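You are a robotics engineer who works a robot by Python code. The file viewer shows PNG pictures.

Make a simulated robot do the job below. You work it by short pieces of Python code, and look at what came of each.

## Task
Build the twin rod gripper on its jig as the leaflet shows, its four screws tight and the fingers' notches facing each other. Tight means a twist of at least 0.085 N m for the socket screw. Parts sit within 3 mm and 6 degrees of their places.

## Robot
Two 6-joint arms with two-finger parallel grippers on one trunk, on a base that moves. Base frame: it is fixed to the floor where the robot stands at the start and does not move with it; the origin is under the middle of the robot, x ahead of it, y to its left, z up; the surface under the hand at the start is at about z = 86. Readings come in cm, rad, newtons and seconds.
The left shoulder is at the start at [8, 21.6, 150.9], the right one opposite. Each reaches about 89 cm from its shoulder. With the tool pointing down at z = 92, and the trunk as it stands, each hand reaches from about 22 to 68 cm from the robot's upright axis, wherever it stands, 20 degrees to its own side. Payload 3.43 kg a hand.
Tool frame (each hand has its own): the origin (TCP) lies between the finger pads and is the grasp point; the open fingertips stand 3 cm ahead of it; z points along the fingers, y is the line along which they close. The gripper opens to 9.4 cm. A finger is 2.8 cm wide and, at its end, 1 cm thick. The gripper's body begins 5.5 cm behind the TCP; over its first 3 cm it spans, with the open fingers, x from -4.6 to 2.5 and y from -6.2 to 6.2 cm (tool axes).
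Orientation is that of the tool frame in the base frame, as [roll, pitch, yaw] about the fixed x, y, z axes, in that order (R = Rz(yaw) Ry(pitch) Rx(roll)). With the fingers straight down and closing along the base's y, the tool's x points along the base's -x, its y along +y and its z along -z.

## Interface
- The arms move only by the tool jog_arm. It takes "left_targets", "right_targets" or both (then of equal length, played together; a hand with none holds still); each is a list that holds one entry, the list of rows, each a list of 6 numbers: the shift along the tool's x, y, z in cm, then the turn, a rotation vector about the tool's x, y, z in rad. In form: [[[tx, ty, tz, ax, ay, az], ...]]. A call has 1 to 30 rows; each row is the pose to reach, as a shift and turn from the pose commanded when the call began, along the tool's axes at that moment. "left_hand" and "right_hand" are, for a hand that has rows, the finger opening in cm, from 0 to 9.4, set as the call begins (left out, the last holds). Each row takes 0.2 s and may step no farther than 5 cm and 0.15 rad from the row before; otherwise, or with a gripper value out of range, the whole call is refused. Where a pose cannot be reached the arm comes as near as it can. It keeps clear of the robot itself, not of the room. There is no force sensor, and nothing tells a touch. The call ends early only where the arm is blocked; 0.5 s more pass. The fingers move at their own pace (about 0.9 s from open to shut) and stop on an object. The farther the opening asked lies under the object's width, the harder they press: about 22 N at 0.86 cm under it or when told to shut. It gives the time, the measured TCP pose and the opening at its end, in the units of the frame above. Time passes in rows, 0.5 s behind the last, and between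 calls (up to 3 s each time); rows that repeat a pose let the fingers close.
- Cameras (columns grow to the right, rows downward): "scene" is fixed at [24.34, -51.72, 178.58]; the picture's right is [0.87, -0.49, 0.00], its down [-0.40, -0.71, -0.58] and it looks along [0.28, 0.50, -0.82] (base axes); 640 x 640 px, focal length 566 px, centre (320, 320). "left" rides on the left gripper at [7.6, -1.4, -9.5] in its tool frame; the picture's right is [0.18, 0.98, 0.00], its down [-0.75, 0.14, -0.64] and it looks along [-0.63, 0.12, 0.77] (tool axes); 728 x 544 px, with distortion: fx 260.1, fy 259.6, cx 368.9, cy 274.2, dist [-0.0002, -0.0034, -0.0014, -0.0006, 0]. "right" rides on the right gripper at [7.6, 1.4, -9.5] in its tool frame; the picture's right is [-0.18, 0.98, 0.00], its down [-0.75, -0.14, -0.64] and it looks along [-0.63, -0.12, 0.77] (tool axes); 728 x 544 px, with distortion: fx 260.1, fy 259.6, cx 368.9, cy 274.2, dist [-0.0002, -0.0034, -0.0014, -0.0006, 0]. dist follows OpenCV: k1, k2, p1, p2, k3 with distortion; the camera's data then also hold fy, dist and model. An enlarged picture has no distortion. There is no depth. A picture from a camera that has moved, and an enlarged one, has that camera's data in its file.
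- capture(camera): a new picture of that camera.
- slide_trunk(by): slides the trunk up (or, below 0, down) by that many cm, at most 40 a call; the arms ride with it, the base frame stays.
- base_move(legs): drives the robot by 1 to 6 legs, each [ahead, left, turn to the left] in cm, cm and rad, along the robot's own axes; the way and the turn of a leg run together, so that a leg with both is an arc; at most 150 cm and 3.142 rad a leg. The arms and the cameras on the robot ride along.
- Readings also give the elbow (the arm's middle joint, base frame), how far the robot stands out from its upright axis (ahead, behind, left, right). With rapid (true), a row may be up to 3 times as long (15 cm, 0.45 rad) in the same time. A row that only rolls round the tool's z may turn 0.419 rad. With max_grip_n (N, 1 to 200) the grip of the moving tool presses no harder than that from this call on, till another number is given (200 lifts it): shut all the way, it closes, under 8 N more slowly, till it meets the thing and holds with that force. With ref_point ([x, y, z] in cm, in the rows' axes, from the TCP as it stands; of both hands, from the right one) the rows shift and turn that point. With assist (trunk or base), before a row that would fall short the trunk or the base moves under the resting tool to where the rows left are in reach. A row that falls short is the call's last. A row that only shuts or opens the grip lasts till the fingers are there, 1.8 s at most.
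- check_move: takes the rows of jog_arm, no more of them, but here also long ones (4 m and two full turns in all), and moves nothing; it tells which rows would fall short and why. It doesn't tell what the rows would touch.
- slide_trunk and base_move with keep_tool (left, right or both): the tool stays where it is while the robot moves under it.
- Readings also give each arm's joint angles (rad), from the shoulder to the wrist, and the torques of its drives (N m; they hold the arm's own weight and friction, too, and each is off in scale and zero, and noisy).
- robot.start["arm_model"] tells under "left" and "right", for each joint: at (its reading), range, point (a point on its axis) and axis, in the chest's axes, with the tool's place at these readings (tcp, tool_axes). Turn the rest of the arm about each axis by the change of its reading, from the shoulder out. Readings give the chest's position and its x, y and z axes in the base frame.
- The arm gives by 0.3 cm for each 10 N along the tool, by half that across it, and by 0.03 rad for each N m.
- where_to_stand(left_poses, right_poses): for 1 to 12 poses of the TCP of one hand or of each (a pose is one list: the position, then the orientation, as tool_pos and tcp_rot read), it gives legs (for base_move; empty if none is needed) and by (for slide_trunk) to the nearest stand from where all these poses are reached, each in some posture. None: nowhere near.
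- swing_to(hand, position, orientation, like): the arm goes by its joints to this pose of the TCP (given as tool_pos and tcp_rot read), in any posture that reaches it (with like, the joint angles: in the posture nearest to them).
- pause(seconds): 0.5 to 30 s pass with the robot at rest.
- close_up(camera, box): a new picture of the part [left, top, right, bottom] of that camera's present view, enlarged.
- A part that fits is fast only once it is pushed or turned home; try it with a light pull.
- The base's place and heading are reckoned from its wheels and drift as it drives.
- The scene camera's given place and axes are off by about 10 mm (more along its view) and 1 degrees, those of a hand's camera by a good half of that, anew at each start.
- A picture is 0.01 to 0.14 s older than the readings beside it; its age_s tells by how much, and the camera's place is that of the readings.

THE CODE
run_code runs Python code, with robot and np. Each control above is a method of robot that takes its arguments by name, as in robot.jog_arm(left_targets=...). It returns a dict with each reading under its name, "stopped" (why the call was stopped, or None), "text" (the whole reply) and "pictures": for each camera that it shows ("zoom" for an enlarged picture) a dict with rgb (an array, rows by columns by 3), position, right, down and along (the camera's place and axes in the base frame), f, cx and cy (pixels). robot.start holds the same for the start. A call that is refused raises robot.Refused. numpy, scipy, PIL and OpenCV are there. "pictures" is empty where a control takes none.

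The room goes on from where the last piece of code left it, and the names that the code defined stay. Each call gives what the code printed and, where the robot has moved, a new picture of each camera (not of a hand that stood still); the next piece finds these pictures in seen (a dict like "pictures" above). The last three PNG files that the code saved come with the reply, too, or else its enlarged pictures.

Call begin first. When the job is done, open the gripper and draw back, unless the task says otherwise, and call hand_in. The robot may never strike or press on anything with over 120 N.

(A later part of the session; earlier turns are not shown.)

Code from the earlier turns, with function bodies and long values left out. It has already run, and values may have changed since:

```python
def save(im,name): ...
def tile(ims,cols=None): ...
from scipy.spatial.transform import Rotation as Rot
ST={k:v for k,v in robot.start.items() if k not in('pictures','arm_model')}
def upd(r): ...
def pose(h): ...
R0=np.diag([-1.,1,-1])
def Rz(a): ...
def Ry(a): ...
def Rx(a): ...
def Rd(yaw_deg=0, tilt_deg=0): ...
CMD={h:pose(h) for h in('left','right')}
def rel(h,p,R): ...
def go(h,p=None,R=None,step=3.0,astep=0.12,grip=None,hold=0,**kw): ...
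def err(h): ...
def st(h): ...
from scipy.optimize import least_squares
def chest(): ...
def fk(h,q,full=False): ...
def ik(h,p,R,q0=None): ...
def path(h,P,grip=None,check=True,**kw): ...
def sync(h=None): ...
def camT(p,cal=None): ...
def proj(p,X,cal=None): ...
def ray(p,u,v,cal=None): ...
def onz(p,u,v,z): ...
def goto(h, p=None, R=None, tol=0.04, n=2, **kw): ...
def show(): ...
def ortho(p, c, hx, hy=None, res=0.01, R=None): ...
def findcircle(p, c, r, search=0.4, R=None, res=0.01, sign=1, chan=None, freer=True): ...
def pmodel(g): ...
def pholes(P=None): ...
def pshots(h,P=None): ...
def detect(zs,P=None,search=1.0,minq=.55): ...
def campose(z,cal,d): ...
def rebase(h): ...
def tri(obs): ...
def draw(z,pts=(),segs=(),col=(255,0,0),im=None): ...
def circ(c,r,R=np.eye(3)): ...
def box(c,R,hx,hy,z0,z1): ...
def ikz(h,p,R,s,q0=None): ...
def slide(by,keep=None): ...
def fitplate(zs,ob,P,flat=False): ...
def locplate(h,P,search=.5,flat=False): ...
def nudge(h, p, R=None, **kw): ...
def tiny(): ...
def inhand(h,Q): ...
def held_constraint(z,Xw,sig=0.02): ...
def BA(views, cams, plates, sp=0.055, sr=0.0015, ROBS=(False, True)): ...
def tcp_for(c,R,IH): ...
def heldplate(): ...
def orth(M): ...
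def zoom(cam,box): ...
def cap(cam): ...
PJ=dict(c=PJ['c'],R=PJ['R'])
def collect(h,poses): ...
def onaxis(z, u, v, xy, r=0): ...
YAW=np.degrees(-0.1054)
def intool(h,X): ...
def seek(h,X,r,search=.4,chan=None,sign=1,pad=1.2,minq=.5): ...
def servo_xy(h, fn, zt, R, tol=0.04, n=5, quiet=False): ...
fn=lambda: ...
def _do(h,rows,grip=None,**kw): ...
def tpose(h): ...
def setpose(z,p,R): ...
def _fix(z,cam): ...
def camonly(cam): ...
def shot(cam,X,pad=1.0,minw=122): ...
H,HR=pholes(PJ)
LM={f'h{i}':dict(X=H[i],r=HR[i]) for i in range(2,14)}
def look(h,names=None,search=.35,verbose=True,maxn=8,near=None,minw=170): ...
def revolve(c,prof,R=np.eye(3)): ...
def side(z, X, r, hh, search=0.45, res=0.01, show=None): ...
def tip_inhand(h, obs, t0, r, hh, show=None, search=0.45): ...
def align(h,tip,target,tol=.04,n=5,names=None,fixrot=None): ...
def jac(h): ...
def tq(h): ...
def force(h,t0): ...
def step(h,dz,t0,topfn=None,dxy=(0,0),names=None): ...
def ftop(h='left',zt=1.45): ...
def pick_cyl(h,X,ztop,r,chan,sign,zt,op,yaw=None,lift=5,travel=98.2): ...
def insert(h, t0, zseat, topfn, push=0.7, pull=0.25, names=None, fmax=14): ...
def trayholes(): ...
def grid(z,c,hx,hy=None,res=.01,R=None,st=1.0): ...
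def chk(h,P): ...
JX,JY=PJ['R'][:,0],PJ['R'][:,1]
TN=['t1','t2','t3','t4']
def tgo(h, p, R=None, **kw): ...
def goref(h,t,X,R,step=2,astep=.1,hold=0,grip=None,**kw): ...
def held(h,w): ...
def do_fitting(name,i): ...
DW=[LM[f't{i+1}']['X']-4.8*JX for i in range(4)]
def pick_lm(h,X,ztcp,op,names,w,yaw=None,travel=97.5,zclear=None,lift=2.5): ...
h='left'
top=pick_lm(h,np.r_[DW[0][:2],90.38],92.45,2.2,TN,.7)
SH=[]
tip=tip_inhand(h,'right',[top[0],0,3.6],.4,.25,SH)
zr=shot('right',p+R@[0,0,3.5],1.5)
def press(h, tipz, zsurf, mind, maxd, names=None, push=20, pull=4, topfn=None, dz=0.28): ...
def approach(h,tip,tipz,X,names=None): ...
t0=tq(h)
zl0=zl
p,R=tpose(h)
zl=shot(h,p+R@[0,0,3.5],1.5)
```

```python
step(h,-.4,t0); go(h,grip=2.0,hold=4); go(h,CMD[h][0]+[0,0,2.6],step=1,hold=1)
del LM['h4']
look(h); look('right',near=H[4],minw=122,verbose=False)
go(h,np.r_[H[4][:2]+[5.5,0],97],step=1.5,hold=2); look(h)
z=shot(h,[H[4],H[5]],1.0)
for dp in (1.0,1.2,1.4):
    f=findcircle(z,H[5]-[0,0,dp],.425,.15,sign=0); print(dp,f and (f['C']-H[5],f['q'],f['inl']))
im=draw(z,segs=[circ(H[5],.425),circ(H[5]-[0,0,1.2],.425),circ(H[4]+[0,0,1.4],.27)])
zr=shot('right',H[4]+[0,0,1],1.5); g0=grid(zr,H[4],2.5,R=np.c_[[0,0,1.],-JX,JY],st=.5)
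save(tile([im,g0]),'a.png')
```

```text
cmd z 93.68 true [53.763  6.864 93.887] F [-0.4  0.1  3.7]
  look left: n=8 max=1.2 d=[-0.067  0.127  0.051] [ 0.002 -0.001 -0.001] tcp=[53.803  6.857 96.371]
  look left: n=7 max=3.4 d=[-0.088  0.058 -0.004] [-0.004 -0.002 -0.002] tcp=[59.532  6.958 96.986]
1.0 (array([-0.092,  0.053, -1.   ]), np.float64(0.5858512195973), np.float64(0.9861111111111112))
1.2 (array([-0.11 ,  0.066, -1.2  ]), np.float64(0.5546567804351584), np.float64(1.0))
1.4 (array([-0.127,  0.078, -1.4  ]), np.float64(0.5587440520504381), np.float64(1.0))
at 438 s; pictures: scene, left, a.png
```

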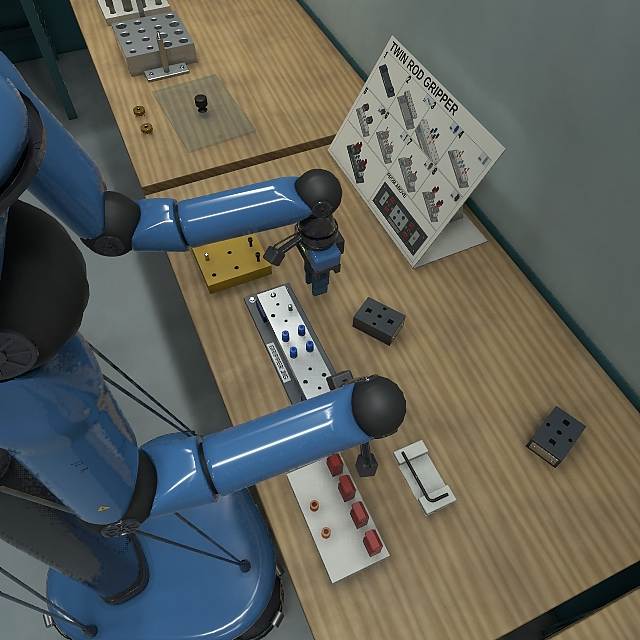

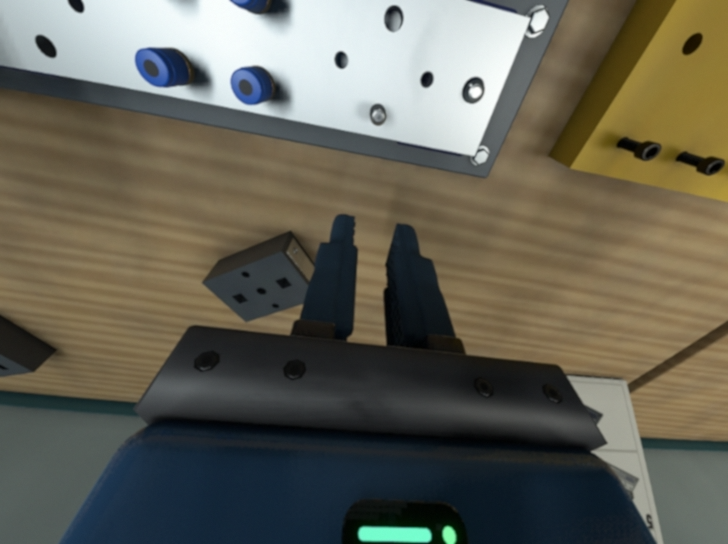

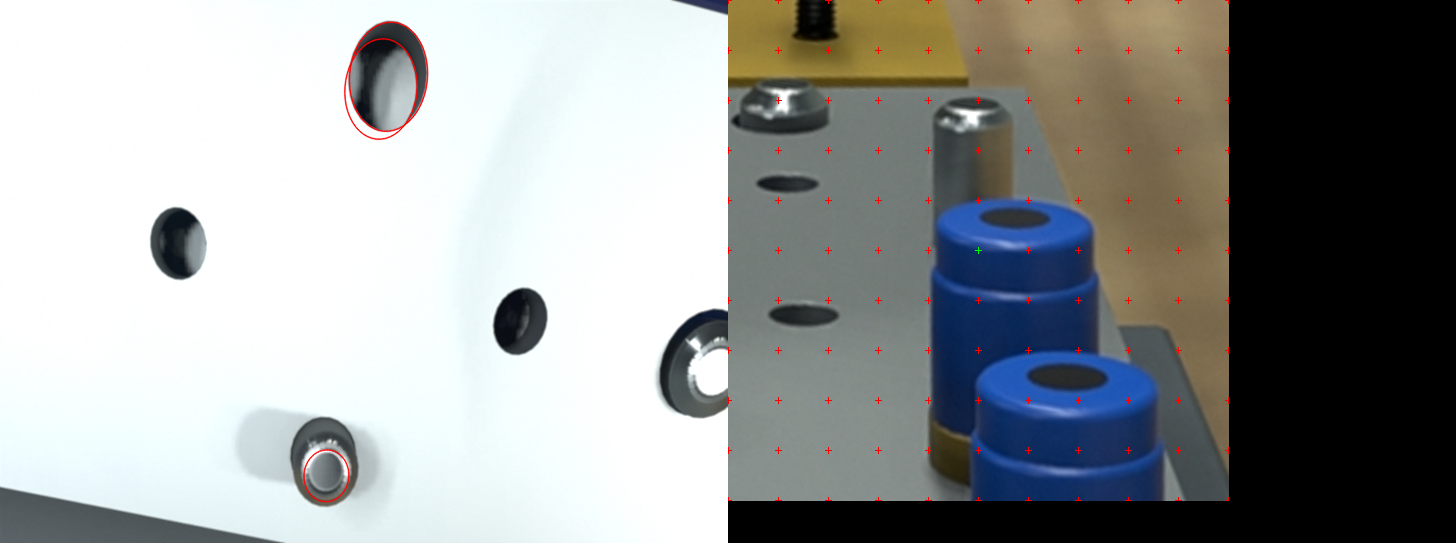

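```python
for i in (10,11,12,13): LM[f'f{i}']['X']=H[i]+[0,0,2.12]
def thumb(h,X,force_n,names=None,off=.0):
    R=CMD[h][1]; c=np.asarray(X)+R[:,1]*off
    go(h,np.r_[c[:2],X[2]+4],grip=0,step=1.5,hold=5); look(h,names,verbose=False); tgo(h,np.r_[c[:2],X[2]+3.25],hold=2); t0=tq(h)
    for i in range(8):
        p,_=step(h,-.28,t0,names=names)
        if force(h,t0)[2]>force_n-4: break
    print('  tips at',round(p[2]-3-X[2],3))
    go(h,np.r_[CMD[h][0][:2],X[2]+4],step=.7)
thumb(h,H[4]+[0,0,1.4],32,off=.3)
go(h,grip=2.0,hold=3); look(h,verbose=False); tgo(h,np.r_[H[4][:2],94.05],step=.6,hold=2); align(h,np.array([0,0,3.]),H[4],tol=.06,n=2)
go(h,grip=0,hold=6); t0=tq(h); print(ST['left_grip_width'],look(h))
for dz in (.15,.15,.15): step(h,dz,t0)
tiny()
```

```text
cmd z 94.83 true [53.886  7.148 95.055] F [0.4 0.  1.8]
   cmd z 94.55 true [53.873  7.172 95.055] F [ 0.5 -1.3  9.3]
   cmd z 94.27 true [53.864  7.164 95.053] F [-0.4  0.1 19.4]
   cmd z 93.99 true [53.867  7.17  95.043] F [-1.7 -0.4 28.7]
  tips at 0.061
   align err [ 0.073 -0.028] tip z 90.882 n 8
   align err [ 0.056 -0.035] tip z 90.908 n 8
   align err [-0.062  0.024] tip z 90.944 n 8
  look left: n=8 max=3.4 d=[-0.046  0.175 -0.024] [-0.001  0.001 -0.001] tcp=[53.924  6.835 93.926]
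0.69 (array([53.924,  6.835, 93.926]), array([[-0.994,  0.108, -0.003],
       [ 0.108,  0.994,  0.004],
       [ 0.004,  0.004, -1.   ]]))
   cmd z 94.04 true [53.937  6.833 94.106] F [-0.3 -0.1  0.5]
   cmd z 94.19 true [53.981  6.825 94.321] F [-0.2  0.   0.1]
   cmd z 94.34 true [53.986  6.828 94.536] F [-0.4 -0.   0.2]
at 454 s; pictures: scene, left, t.png
```

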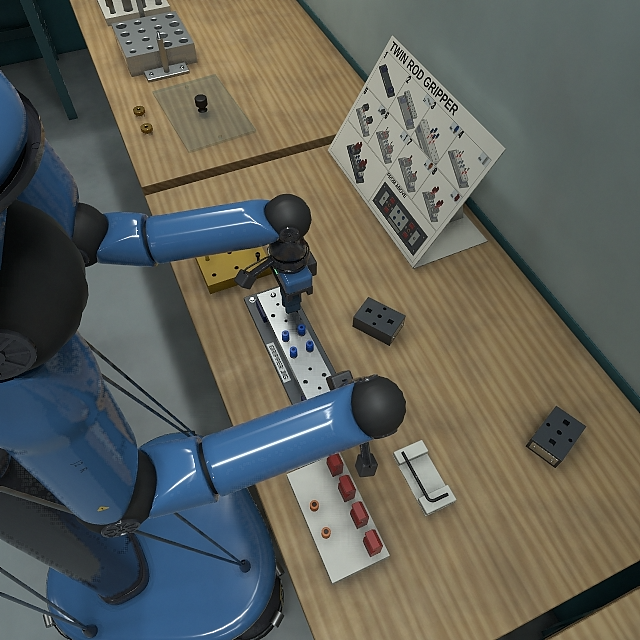

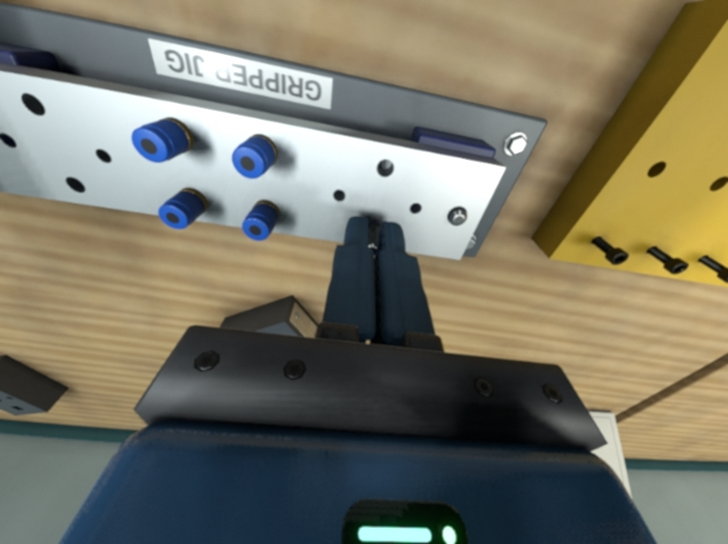

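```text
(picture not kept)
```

```python
for dz in (-.35,-.35): step(h,dz,t0)
go(h,grip=2.0,hold=4); go(h,CMD[h][0]+[0,0,3.5],step=1,hold=1)
HN=[k for k in LM if k[0]=='h']
go(h,np.r_[PJ['c'][:2]+[2,0],98],hold=2); look(h,HN); look('right',HN,minw=122)
for i in (10,11,12,13):
    ob=[]
    for c in('left','right'):
        try: f=seek(c,H[i]+[0,0,2.07],.29,chan=[0,0,1],search=.3); ob.append((f['z'],*f['uv']))
        except RuntimeError: pass
    if len(ob)==2: X,e=tri(ob); print(i,X-H[i],e)
def do_dowel(k,i,names=None):
    h='left'
    top=pick_lm(h,np.r_[DW[k][:2],90.38],92.45,2.2,TN,.7,travel=98.2)
    go(h,np.r_[H[i][:2],98.2],step=1.5); go(h,np.r_[H[i][:2],97.5],hold=2); held(h,.7)
    look(h,verbose=False); look('right',near=H[i],minw=122,verbose=False); SH=[]
    tip=tip_inhand(h,'right',[top[0],0,3.9],.4,.3,SH,search=.25); save(SH[0],'s.png')
    if abs(tip[0]-top[0])>.15: raise RuntimeError('side view disagrees')
    approach(h,tip,top[2]+2.6,H[i]); held(h,.7)
    d=press(h,top[2]+2.6,H[i][2],1.0,1.5,push=10,pull=0)
    go(h,grip=2.0,hold=4); go(h,CMD[h][0]+[0,0,3.5],step=1,hold=1); del LM[f'h{i}']
tiny()
```

```text
cmd z 93.99 true [53.94   6.82  94.167] F [ 0.8  2.  -0.1]
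   cmd z 93.64 true [53.927  6.83  93.926] F [-0.5  0.8  6.5]
  look left: n=7 max=0.3 d=[-0.027  0.159 -0.026] [ 0.     0.    -0.001] tcp=[53.183 -0.591 98.204]
  look right: n=5 max=0.5 d=[-0.137  0.043 -0.021] [0. 0. 0.] tcp=[ 49.303 -16.857  97.089]
10 [ 0.002 -0.004  2.062] [0.003, 0.003]
11 [-0.004 -0.005  2.061] [0.002, 0.002]
12 [ 0.002 -0.002  2.059] [0.002, 0.002]
13 [-0.005 -0.004  2.065] [0.003, 0.003]
at 460 s; pictures: scene, left, t.png
```

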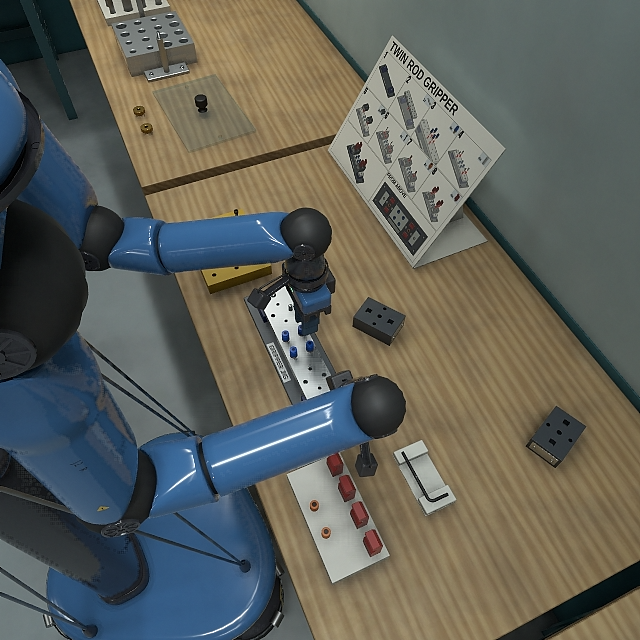

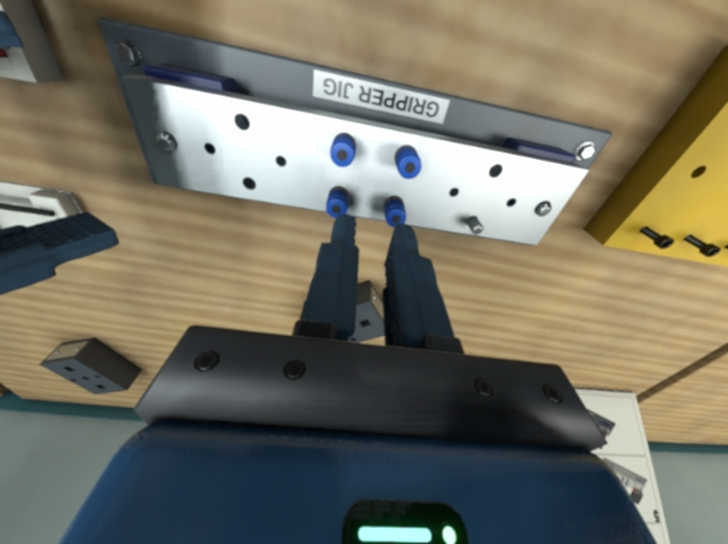

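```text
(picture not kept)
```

```python
for i in (10,11,12,13): LM[f'f{i}']['X']=H[i]+[0,0,2.062]; LM[f'f{i}']['r']=.29
do_dowel(1,5)
go('right',[49.3,-18,99.5]); go('right',[49.5,-25,99],Rd(84,30),hold=2)
do_dowel(2,8)
do_dowel(3,9)
go('left',[52,4,99.5]); 
zr=shot('right',PJ['c']+[0,-3,1],4); zl=cap('left')
save(tile([zr['rgb']]),'a.png')
```

```text
pick err [-0.043 -0.006 -0.033] n 3
  grip 0.7
  X in tool [-0.033 -0.061  2.078]
  side: off 0.01 r 0.39 s 20.3 tip in tool [-0.023  0.     3.9  ]
   align err [ 0.01  -0.061] tip z 92.069 n 8
   align err [0.026 0.064] tip z 91.665 n 8
   align err [-0.147 -0.025] tip z 91.692 n 8
   align err [ 0.051 -0.03 ] tip z 91.664 n 8
   align err [ 0.051 -0.036] tip z 91.66 n 8
   cmd z 95.22 true [50.157  7.157 95.257] F [ 0.2 -0.  -0.8]
   cmd z 94.94 true [50.184  7.175 95.111] F [0.3 0.6 3.4]
   cmd z 94.66 true [50.246  7.196 94.684] F [ 0.4  0.4 -0.3]
   cmd z 94.38 true [50.223  7.193 94.339] F [ 0.5  0.9 -0.8]
   cmd z 94.10 true [50.214  7.19  94.14 ] F [0.9 2.3 0.8]
   cmd z 93.82 true [50.22   7.203 94.009] F [0.1 0.8 3.2]
   cmd z 93.54 true [50.206  7.207 94.001] F [ 0.2  1.3 13.7]
   cmd z 93.65 true [50.23   7.199 94.003] F [-1.   1.5 11.6]
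  depth 1.258
  pick err [0.039 0.008 0.059] n 3
  grip 0.67
  X in tool [-0.017  0.023  1.957]
  side: off -0.054 r 0.405 s 6.1 tip in tool [-0.072  0.     3.9  ]
   align err [ 0.057 -0.007] tip z 91.938 n 8
   align err [-0.006 -0.078] tip z 91.531 n 8
   align err [0.069 0.022] tip z 91.563 n 8
   align err [0.049 0.023] tip z 91.546 n 8
   align err [-0.082  0.01 ] tip z 91.57 n 8
   cmd z 95.10 true [52.196 -8.652 95.226] F [ 0.3 -0.4 -1.5]
   cmd z 94.82 true [52.161 -8.644 94.86 ] F [-0.  -0.4 -1.9]
   cmd z 94.54 true [52.156 -8.646 94.64 ] F [-0.3 -0.1 -0.2]
   cmd z 94.26 true [52.162 -8.594 94.352] F [-0.5 -0.2 -0.1]
   cmd z 93.98 true [52.163 -8.598 94.058] F [-0.5 -0.2 -0.4]
   cmd z 93.70 true [52.16  -8.609 93.977] F [-0.5  0.6  5.5]
   cmd z 93.42 true [52.163 -8.626 93.969] F [-0.8  1.5 10.9]
   cmd z 93.45 true [52.162 -8.633 93.97 ] F [-1.2  1.4 11.5]
  depth 1.165
  pick err [-0.013  0.048  0.004] n 4
  grip 0.65
  X in tool [0.049 0.024 2.05 ]
  side: off -0.022 r 0.4 s 20.7 tip in tool [0.027 0.    3.9  ]
   align err [ 0.063 -0.026] tip z 92.114 n 7
   align err [ 0.091 -0.072] tip z 91.633 n 7
   align err [-0.01  -0.012] tip z 91.691 n 7
   cmd z 95.19 true [48.68  -8.289 95.29 ] F [-0.2  0.   0.4]
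   cmd z 94.91 true [48.672 -8.31  95.121] F [-0.9  0.6  3.9]
   cmd z 94.63 true [48.664 -8.294 94.698] F [-0.2  0.1 -0.6]
   cmd z 94.35 true [48.68  -8.3   94.504] F [-2.1  0.8 -0.3]
   cmd z 94.07 true [48.657 -8.296 94.238] F [-0.8  0.5  0.6]
   cmd z 93.79 true [48.666 -8.302 94.045] F [-1.8  1.3  2.1]
   cmd z 93.51 true [48.673 -8.292 94.016] F [-1.   1.8 12.1]
   cmd z 93.57 true [48.672 -8.295 94.017] F [-1.3  2.1 12.6]
  depth 1.211
at 552 s; pictures: scene, right, left, s.png, a.png
```

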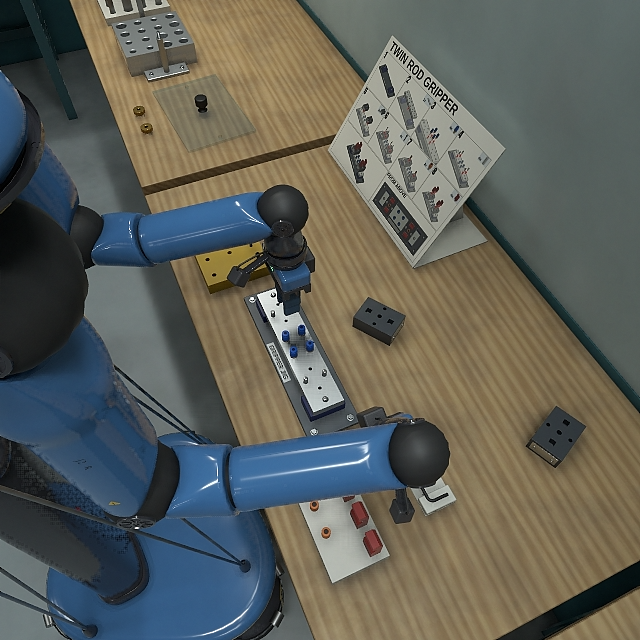

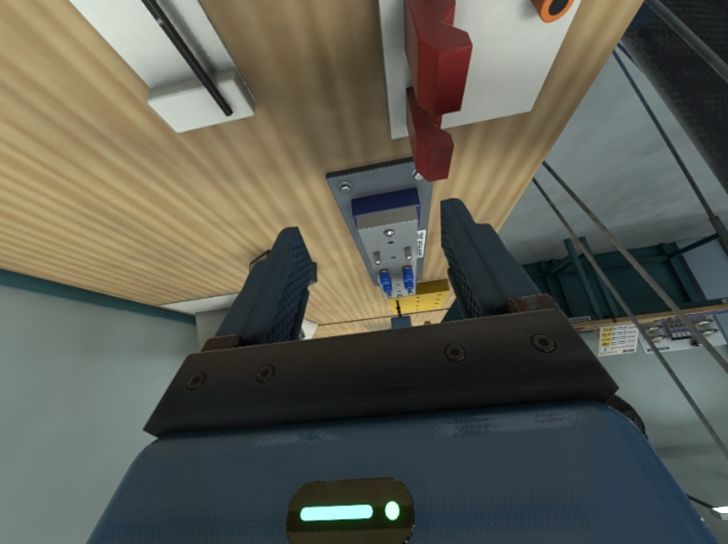

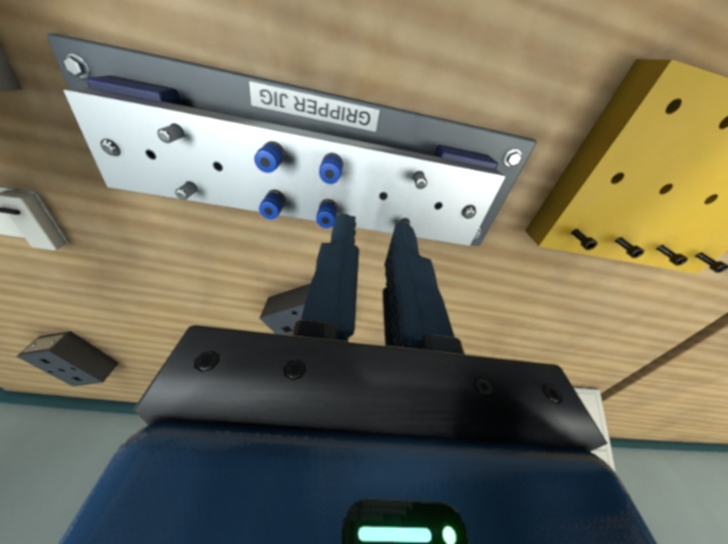

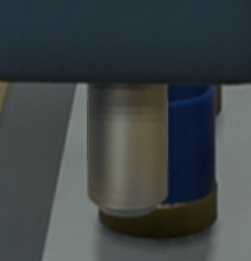

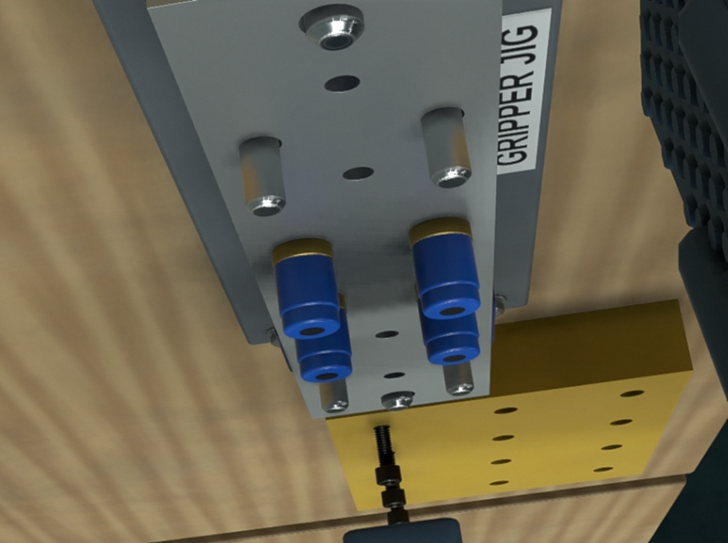

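```python
go('left',[53.5,20,100],Rd(-60,10),grip=7); go('left',[54,26,98],Rd(-96,30),hold=1)
go('right',[56,-20,101],Rd(50,10),grip=9)
VB1=[]
for p,y,t in [([66,-6,99],30,0),([68,-8,98],110,0),([70,0,98],-60,0),([68,-2,99],200,0)]:
    go('right',p,Rd(y,t),hold=3); VB1.append(shot('right',[68,-2,89],5.5))
save(tile([z['rgb'] for z in VB1],2),'a.png')
```

```text
Traceback (most recent call last):
  File "code54", line 6, in <module>
    go('right',p,Rd(y,t),hold=3); VB1.append(shot('right',[68,-2,89],5.5))
    ~~^^^^^^^^^^^^^^^^^^^^^^^^^^
  File "code5", line 23, in go
    return path(h,P,grip,**kw)
  File "code6", line 40, in path
    if m<0.012: raise RuntimeError(f'unreachable {a} q={q} m={m}')
                ^^^^^^^^^^^^^^^^^^^^^^^^^^^^^^^^^^^^^^^^^^^^^^^^^^
RuntimeError: unreachable [68. -2. 99.] q=[-0.38   0.5    0.     1.143 -0.    -1.643  3.172] m=-0.17043450138788874
at 569 s; pictures: scene, right, left, 1801_zoom.png, 1803_zoom.png, 1805_zoom.png
```

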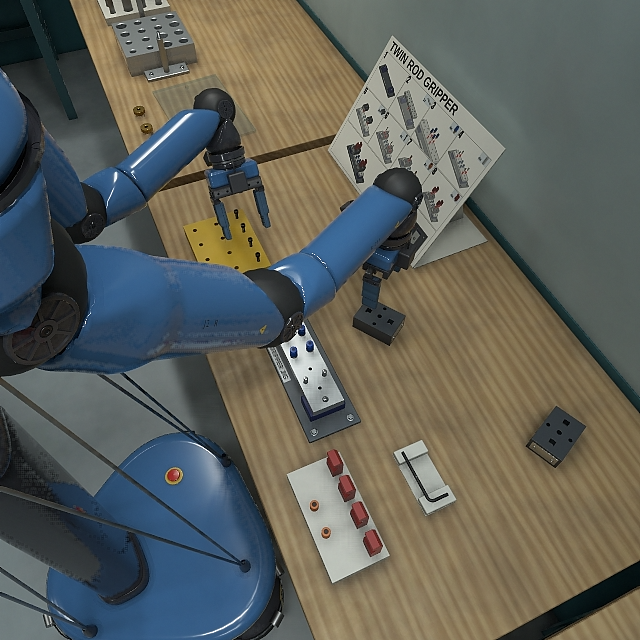

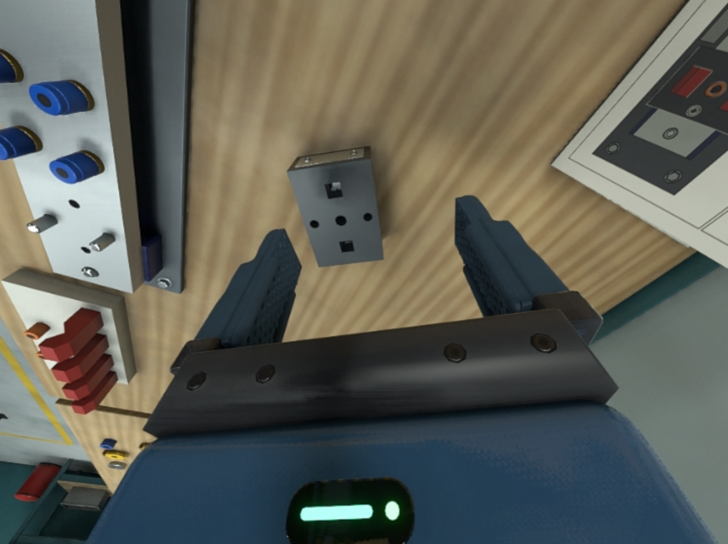

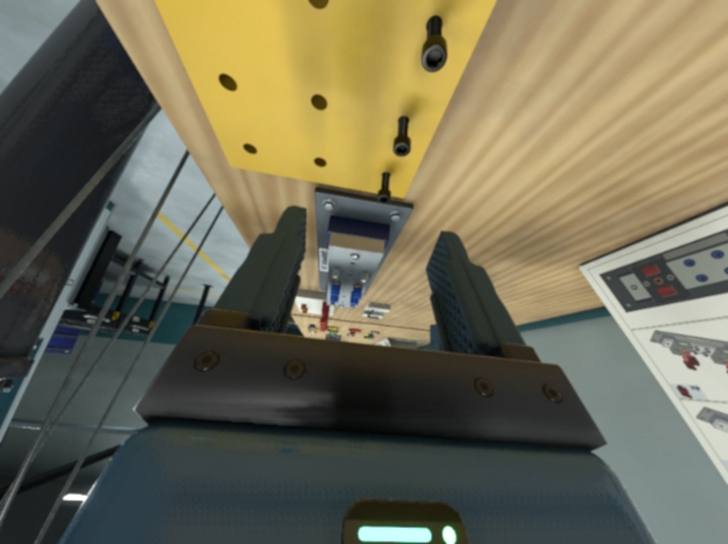

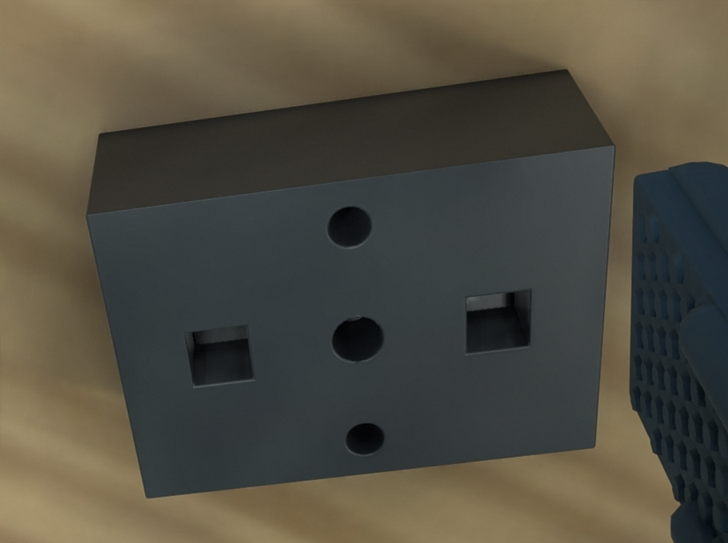

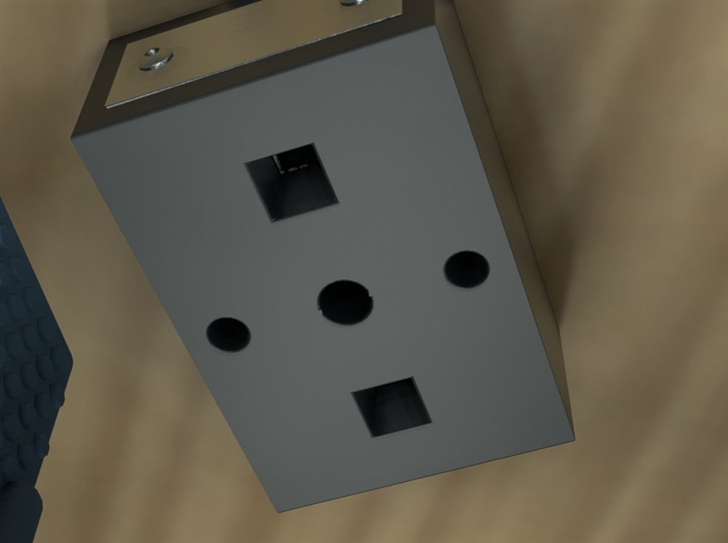

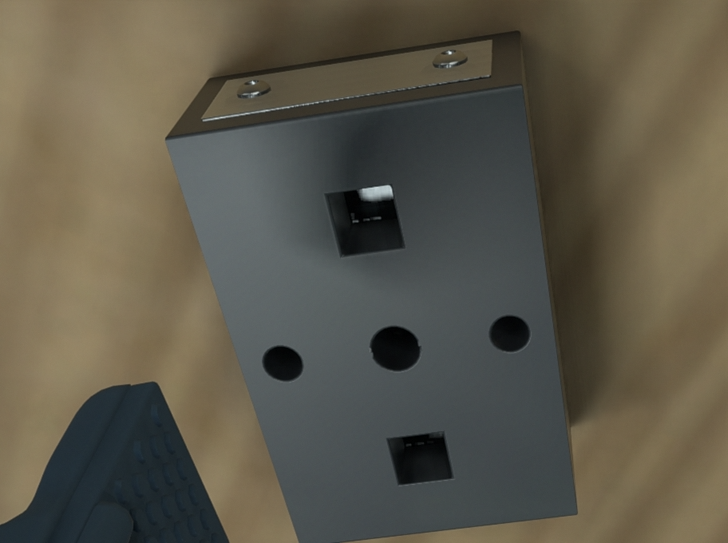

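```python
v0,v1,v2=VB1
c,e=tri([(v0,357,339),(v1,345,302),(v2,395,348)]);print(c,e)
s1,e=tri([(v0,349,226),(v1,466,269),(v2,282,363)]);print(s1,e)
s2,e=tri([(v0,365,438),(v1,228,334),(v2,509,333)]);print(s2,e,np.linalg.norm(s2-s1),np.degrees(np.arctan2(*(s2-s1)[1::-1])))
a=np.arctan2(*(s2-s1)[1::-1])-np.pi/2; B1=dict(c=c,R=Rz(a))   # body frame: x long axis, y through screw holes
for X,r in((c,.425),(s1,.33),(s2,.33)):
    print([round(findcircle(z,X,r,.2)['r'],3) for z in VB1])
c0=findcircle(v0,c,.425,.2)['C']
print([ (B1['R'].T@(onz(v0,u,v,c[2])-c0))[:2] for u,v in[(88,214),(614,145),(595,447),(146,497)]])
print([ (B1['R'].T@(onz(v0,u,v,c[2])-c0))[:2] for u,v in[(185,331),(248,324),(255,380),(193,387),(466,295),(532,289),(530,347),(466,353)]])
k=onz(v0,614,145,c[2]); print(onaxis(v0,567,70,k)); k=onz(v0,88,214,c[2]); print(onaxis(v0,100,133,k))
```

```text
[68.431 -2.317 89.415] [0.039, 0.06, 0.048]
[66.564 -3.277 89.409] [0.043, 0.075, 0.057]
[70.286 -1.356 89.423] [0.046, 0.061, 0.048] 4.188821572412987 27.291376430582186
[np.float64(0.44), np.float64(0.457), np.float64(0.449)]
[np.float64(0.352), np.float64(0.367), np.float64(0.363)]
[np.float64(0.349), np.float64(0.368), np.float64(0.359)]
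[array([ 4.143, -2.915]), array([-4.175, -2.893]), array([-4.195,  2.902]), array([4.194, 2.869])]
[array([ 2.922, -0.575]), array([ 1.834, -0.558]), array([1.846, 0.575]), array([2.951, 0.564]), array([-1.868, -0.591]), array([-2.968, -0.548]), array([-2.96 ,  0.583]), array([-1.857,  0.547])]
(np.float64(86.108), -0.001)
(np.float64(86.086), -0.008)
at 569 s; pictures: none, as the robot has not moved
```

```python
BL=np.array([[0,0,0],[0,2.1,0],[0,-2.1,0.]]); BRAD=[.44,.355,.355]
def locbody(h,B,search=.4,sz=.05):
    z=shot(h,B['c']+BL@B['R'].T,1.3); U=[];I=[]
    for i in range(3):
        f=findcircle(z,B['c']+B['R']@BL[i],BRAD[i],search,R=B['R'])
        if f and f['q']>.45 and f['inl']>.6 and abs(f['r']-BRAD[i])<.04: U.append(f['uv']); I.append(i)
    if len(I)<2: save(z['rgb'],'fail.png'); raise RuntimeError('body not found')
    def f(x): return np.r_[(proj(z,B['c']+x[:3]+BL[I]@(B['R']@Rz(x[3])).T)-U).ravel()/.5,x[2]/sz]
    s=least_squares(f,np.zeros(4)); o=dict(c=B['c']+s.x[:3],R=B['R']@Rz(s.x[3]),z=z)
    print('  body',o['c'],'yaw',round(np.degrees(np.arctan2(o['R'][1,0],o['R'][0,0])),2),'n',len(I),'res',round(np.abs(s.fun).max(),1)); return o
def pick_body(B,zhover=94.5):
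    h='right'
    go(h,np.r_[B['c'][:2],zhover],B['R']@R0,grip=8.2,hold=2); B=locbody(h,B,.7)
    nudge(h,B['c']+[0,0,.9],B['R']@R0,step=1,hold=2)
    for i in range(3):
        B=locbody(h,B); e=B['c']+[0,0,.9]-pose(h)[0]
        if np.linalg.norm(e[:2])<.08 or i==2: break
        go(h,CMD[h][0]+e*.8,hold=1)
    go(h,grip=0,hold=7); held(h,5.75); B=locbody(h,B); p,R=pose(h); IH=(R.T@(B['c']-p),R.T@B['R'])
    go(h,CMD[h][0]+[0,0,1],step=.5); go(h,CMD[h][0]+[0,0,4],step=1.5,hold=2); held(h,5.75)
    p,R=pose(h); B=locbody(h,dict(c=p+R@IH[0],R=R@IH[1]),sz=.1); IH2=(R.T@(B['c']-p),R.T@B['R']); print(IH[0],IH2[0],ST[h+'_grip_width'],np.round(Rot.from_matrix(R0@IH2[1]).as_rotvec(),4))
    return IH2,B
B1['c'][2]=89.4
IH,B=pick_body(B1)
BC=[PJ['c']+JY*7.8,PJ['c']-JY*7.8]
go('right',CMD['right'][0]+[0,0,3]); pt,Rt=tcp_for(BC[0]+[0,0,3.4+4],PJ['R'],IH); go('right',pt,Rt,step=1.5,astep=.07,hold=2); held('right',5.75)
p,R=look('right'); look('left')
Bc=p+R@IH[0]; BR=R@IH[1]; segs=box(Bc,BR,4.2,2.9,0,-3.4)
zl=shot('left',Bc-[0,0,3.5],4.5); zr=shot('right',Bc,4.5)
save(tile([draw(zr,segs=segs),draw(zl,segs=segs)]),'a.png')
```

```text
body [68.351 -2.228 89.377] yaw -62.64 n 3 res 0.5
  body [68.39  -2.373 89.335] yaw -62.57 n 3 res 0.8
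  body [68.491 -2.261 89.329] yaw -62.6 n 3 res 0.3
  body [68.365 -2.262 89.32 ] yaw -62.5 n 3 res 0.3
  body [68.412 -2.275 94.245] yaw -62.47 n 3 res 0.1
[-0.017 -0.023  0.92 ] [-0.02  -0.025  0.925] 5.77 [ 0.001 -0.004  0.   ]
  look right: n=7 max=2.4 d=[-0.054  0.159 -0.103] [-0.001  0.001 -0.001] tcp=[51.916  7.359 98.917]
  look left: n=2 max=0.6 d=[-0.     0.074  0.043] [-0.     0.     0.001] tcp=[54.08  26.024 98.093]
at 581 s; pictures: scene, right, a.png
```

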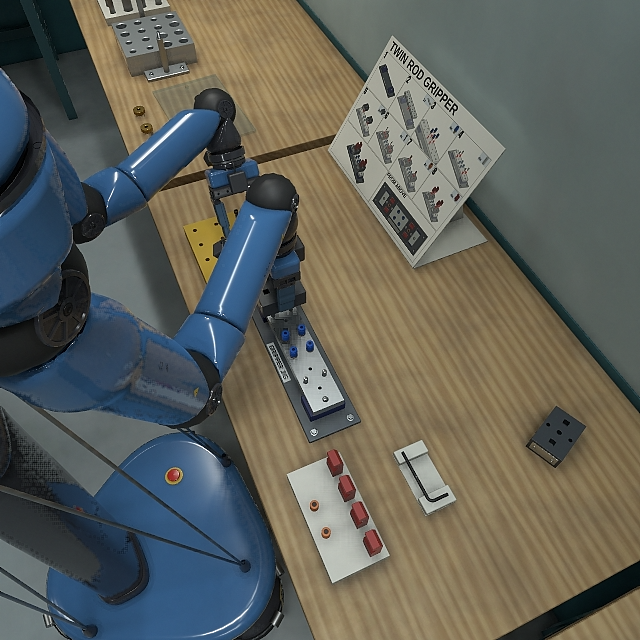

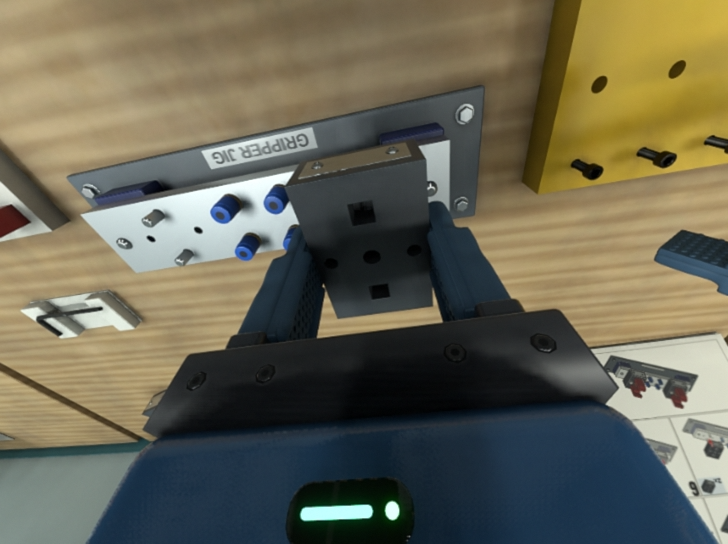

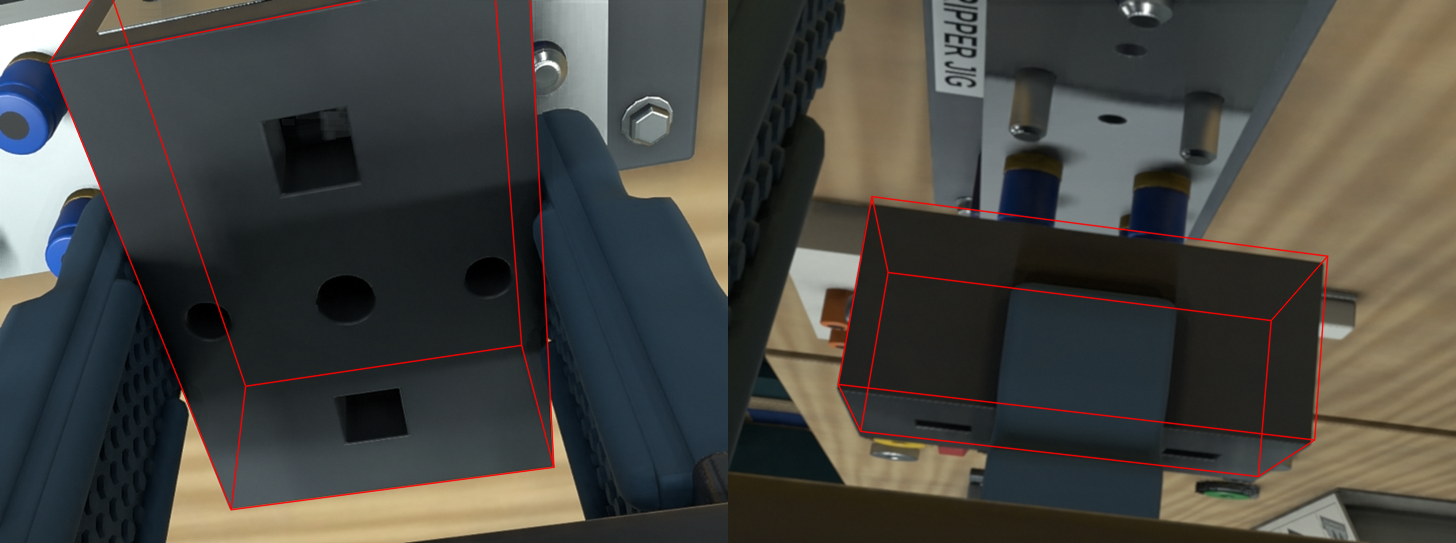

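```python
def set_body(IH,C):
    h='right'
    pt,Rt=tcp_for(C+[0,0,3.4+2.2],PJ['R'],IH); look(h,verbose=False); tgo(h,pt,Rt,step=1,hold=2)
    tipb=IH[0]+IH[1]@[0,0,-3.4]
    p,R=look(h); print('  rot err',np.round(Rot.from_matrix(R@Rt.T).as_rotvec(),4))
    tgo(h,pt-[0,0,.5],Rt,step=.25,hold=2); align(h,tipb,C,tol=.05,n=4)
    p,R=tpose(h); print('  rot err',np.round(Rot.from_matrix(R@Rt.T).as_rotvec(),4)); held(h,5.75)
    return press(h,tipb[2],C[2]+1.4,1.2,1.7,push=20,pull=0)
d=set_body(IH,BC[0])
look('left',verbose=False); zl=shot('left',BC[0]+[0,0,1],4.5); save(zl['rgb'],'a.png')
```

```text
look right: n=6 max=1.3 d=[ 0.003 -0.008 -0.052] [-0.003  0.001 -0.   ] tcp=[52.003  7.152 97.048]
  rot err [-0.001 -0.    -0.004]
   align err [0.001 0.005] tip z 92.348 n 6
  rot err [ 0.    -0.002 -0.004]
   cmd z 96.38 true [52.117  7.108 96.336] F [-0.3 -0.4  0.1]
   cmd z 96.10 true [52.113  7.016 96.099] F [-0.1 -0.3  0.3]
   cmd z 95.82 true [52.118  7.092 95.771] F [ 0.3 -0.1 -0.1]
   cmd z 95.54 true [52.053  7.064 95.437] F [ 0.  -0.1 -0.2]
   cmd z 95.26 true [52.111  7.065 95.079] F [-0.1 -0.1 -0.1]
   cmd z 94.98 true [52.097  7.105 94.856] F [-0.2 -0.8  0.8]
   cmd z 94.70 true [52.038  7.091 94.796] F [ 0.6 -0.3  4.3]
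   cmd z 94.42 true [52.06   7.098 94.793] F [-2.7 -1.6 11.8]
   cmd z 94.17 true [52.067  7.105 94.785] F [-3.9 -1.  14.1]
  depth 1.522
at 591 s; pictures: scene, right, a.png
```

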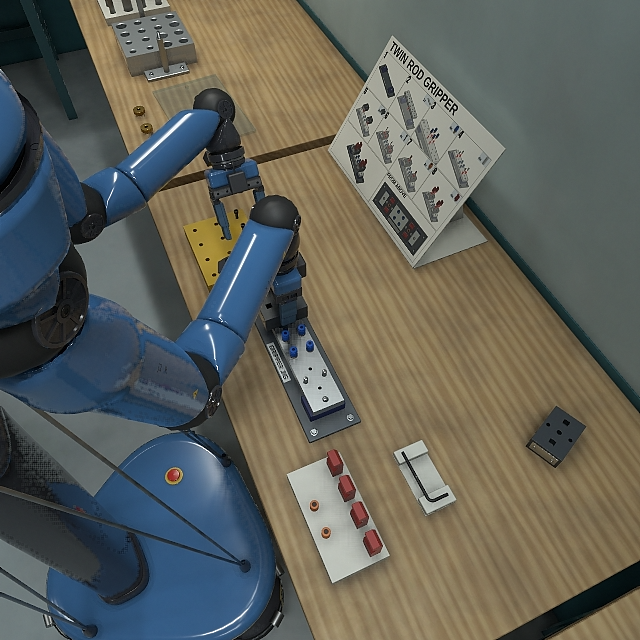

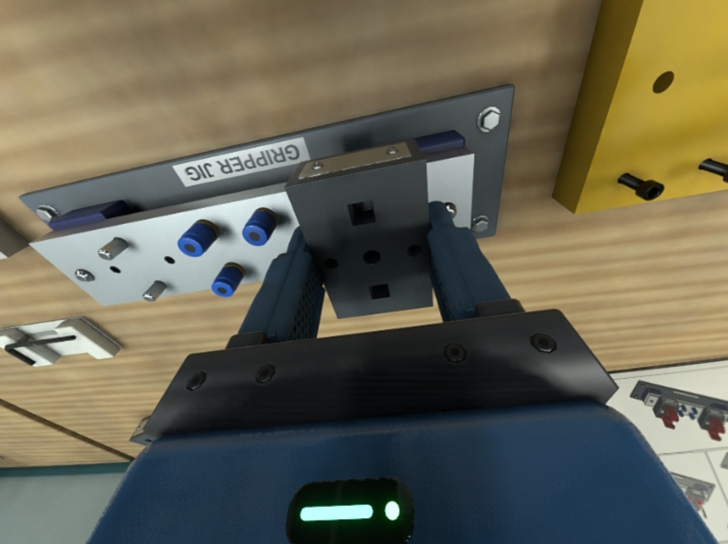

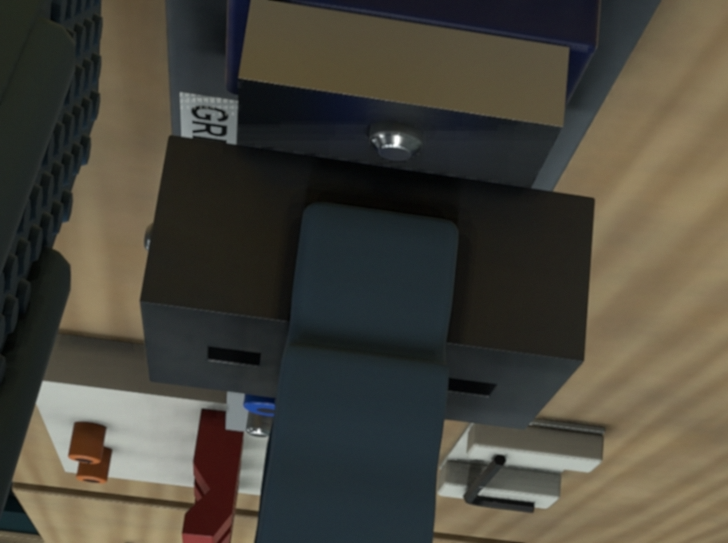

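```python
go('right',grip=6.8,hold=4); go('right',CMD['right'][0]+[0,0,4],step=1,hold=1)
for k in('h2','h3'): del LM[k]
def survey_body(C,tag,views):
    ob=[[],[],[]]
    for h,p,y,t in views:
        if p is not None: go(h,p,Rd(y,t),hold=2)
        look(h,[k for k in LM if not k.startswith(tag)],minw=122)
        for i in range(3):
            try: f=seek(h,C+[0,0,3.35]+PJ['R']@BL[i],BRAD[i],search=.25,minq=.45); ob[i].append((f['z'],*f['uv']))
            except RuntimeError: pass
    for i in range(3):
        X,e=tri(ob[i]); print(i,PJ['R'].T@(X-C),e); LM[f'{tag}{i}']=dict(X=X,r=BRAD[i],minq=.45)
survey_body(BC[0],'bL',[('right',None,0,0),('right',[52,3,99.5],70,0),('right',[52,3,99.5],-80,0)])
go('left',[53,34,101],Rd(-60,10)); go('left',[45,52,102],Rd(-20,10)); go('left',[20,62,102],Rd(0,10))
go('right',[60,-15,101],Rd(0,0),grip=9); go('right',[74,-34,100],Rd(40,5),hold=2)
z=shot('right',[81.5,-37.5,89],6); save(z['rgb'],'a.png')
```

```text
look right: n=7 max=2.4 d=[ 0.019  0.121 -0.092] [-0.001  0.001  0.   ] tcp=[52.089  7.041 98.488]
  look right: n=5 max=0.3 d=[0.031 0.066 0.087] [-0. -0. -0.] tcp=[51.911  3.236 99.517]
  look right: n=6 max=0.6 d=[-0.056  0.085 -0.056] [ 0.001  0.    -0.001] tcp=[51.854  3.355 99.474]
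0 [-0.007  0.06   3.412] [0.022, 0.014, 0.01]
1 [-0.003  2.178  3.401] [0.005, 0.005]
2 [-0.004 -2.031  3.406] [0.013, 0.008, 0.005]
at 613 s; pictures: scene, right, left, fail.png, a.png
```

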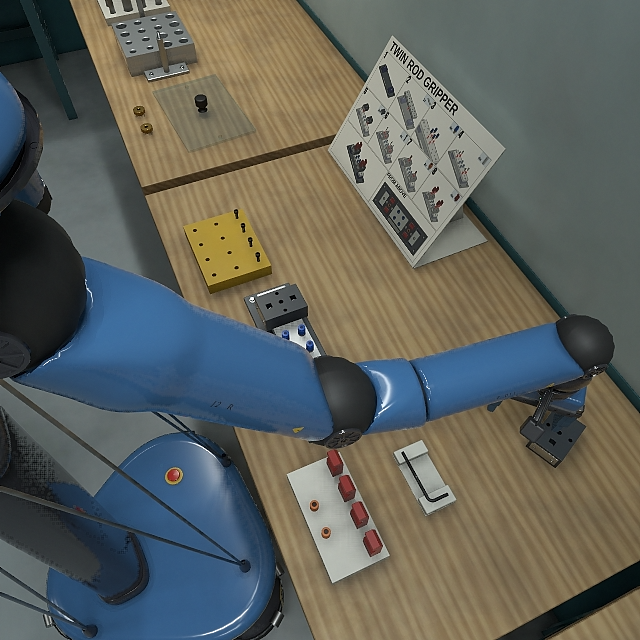

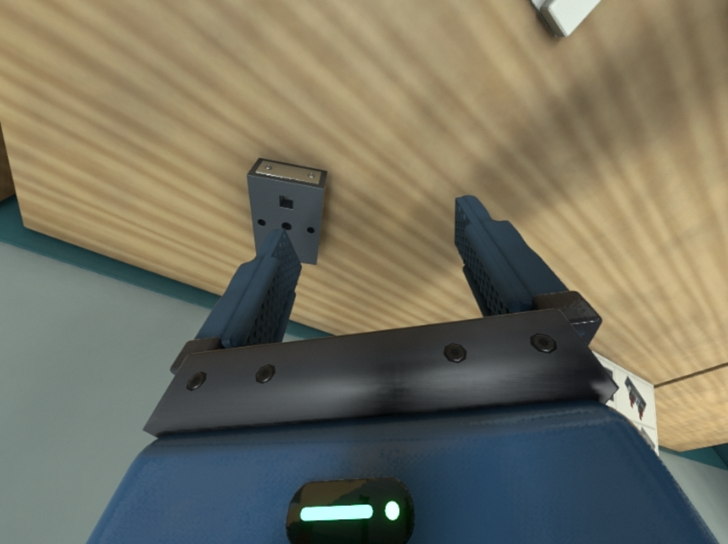

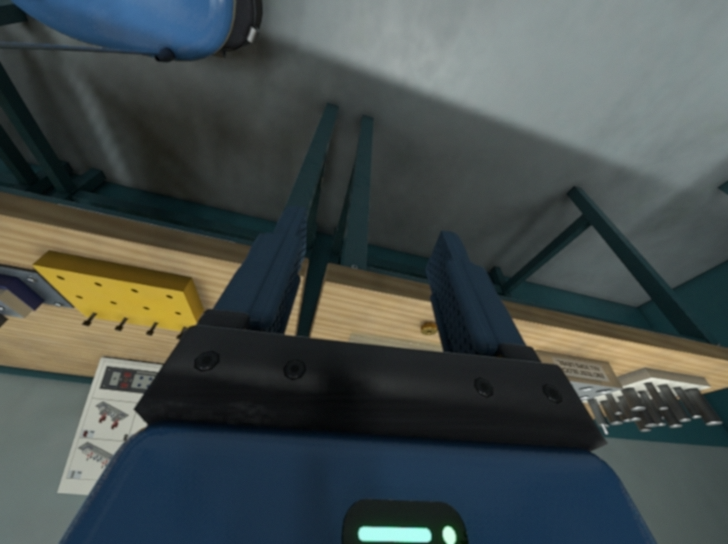

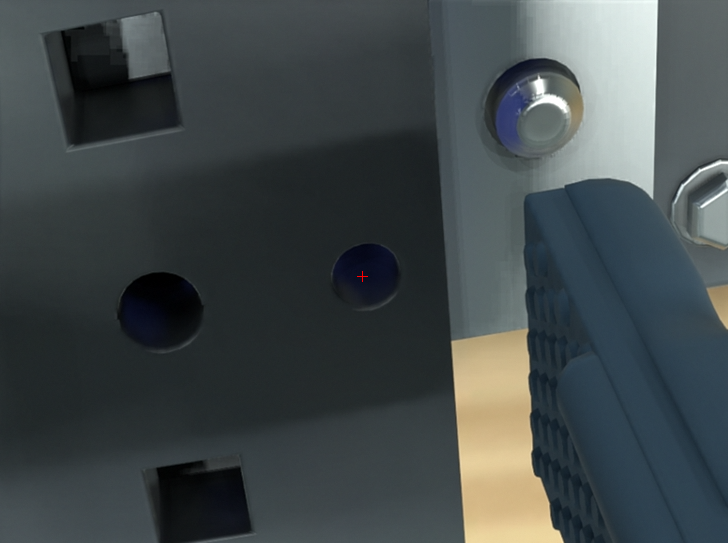

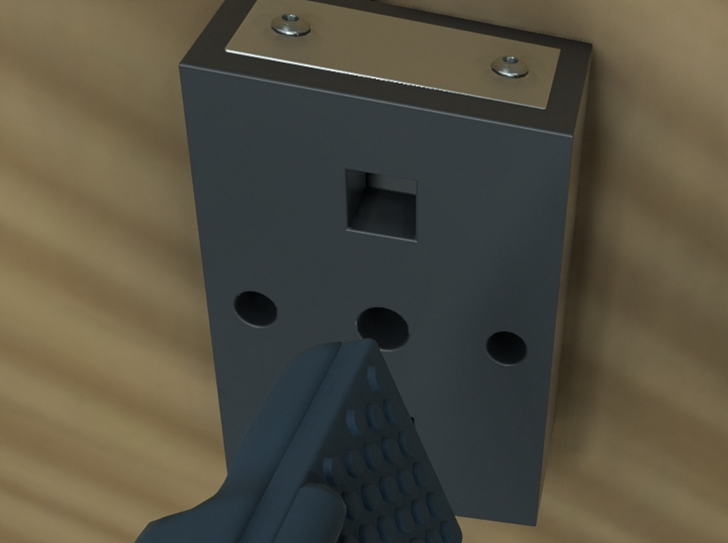

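```python
s1,s2=onz(z,255,308,89.4),onz(z,506,348,89.4); a=np.arctan2(*(s2-s1)[1::-1])-np.pi/2
B2=locbody('right',dict(c=(s1+s2)/2,R=Rz(a)))
for s in (10,15,18,21,24): print(s,[round(ikz('right',np.r_[B2['c'][:2],zz],B2['R']@R0,s,[.2,.8,0,.7,0,-1.4,-.6])[1],2) for zz in (90.3,94.5,98)])
go('right',[76,-36,99],B2['R']@R0); slide(-12,'right')
go('right',[80.5,-37.5,97],B2['R']@R0); slide(-11,'right')
IH,B=pick_body(B2); tiny()
```

```text
body [ 81.743 -37.562  89.439] yaw 17.33 n 3 res 0.8
10 [-9, -9, np.float64(0.3)]
15 [-9, np.float64(0.45), np.float64(0.35)]
18 [np.float64(0.34), np.float64(0.37), np.float64(0.26)]
21 [np.float64(0.41), np.float64(0.27), np.float64(0.18)]
24 [np.float64(0.31), np.float64(0.19), np.float64(0.11)]
slide None ['trunk travel left (down, up): [-72.0, 12.0]'] [ 75.94 -35.65  98.91] [19.95 61.99 90.06]
slide None ['trunk travel left (down, up): [-61.0, 23.0]'] [ 80.36 -37.11  96.83] [19.99 62.1  79.03]
  body [ 81.588 -37.569  89.298] yaw 17.32 n 3 res 2.8
  body [ 81.647 -37.59   89.355] yaw 17.34 n 3 res 1.1
  body [ 81.576 -37.521  89.37 ] yaw 17.28 n 3 res 0.3
  body [ 81.711 -37.78   94.522] yaw 17.29 n 3 res 0.2
[-0.053 -0.021  0.9  ] [-0.059 -0.023  0.907] 5.77 [-0.004  0.     0.002]
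at 627 s; pictures: scene, right, left, t.png
```

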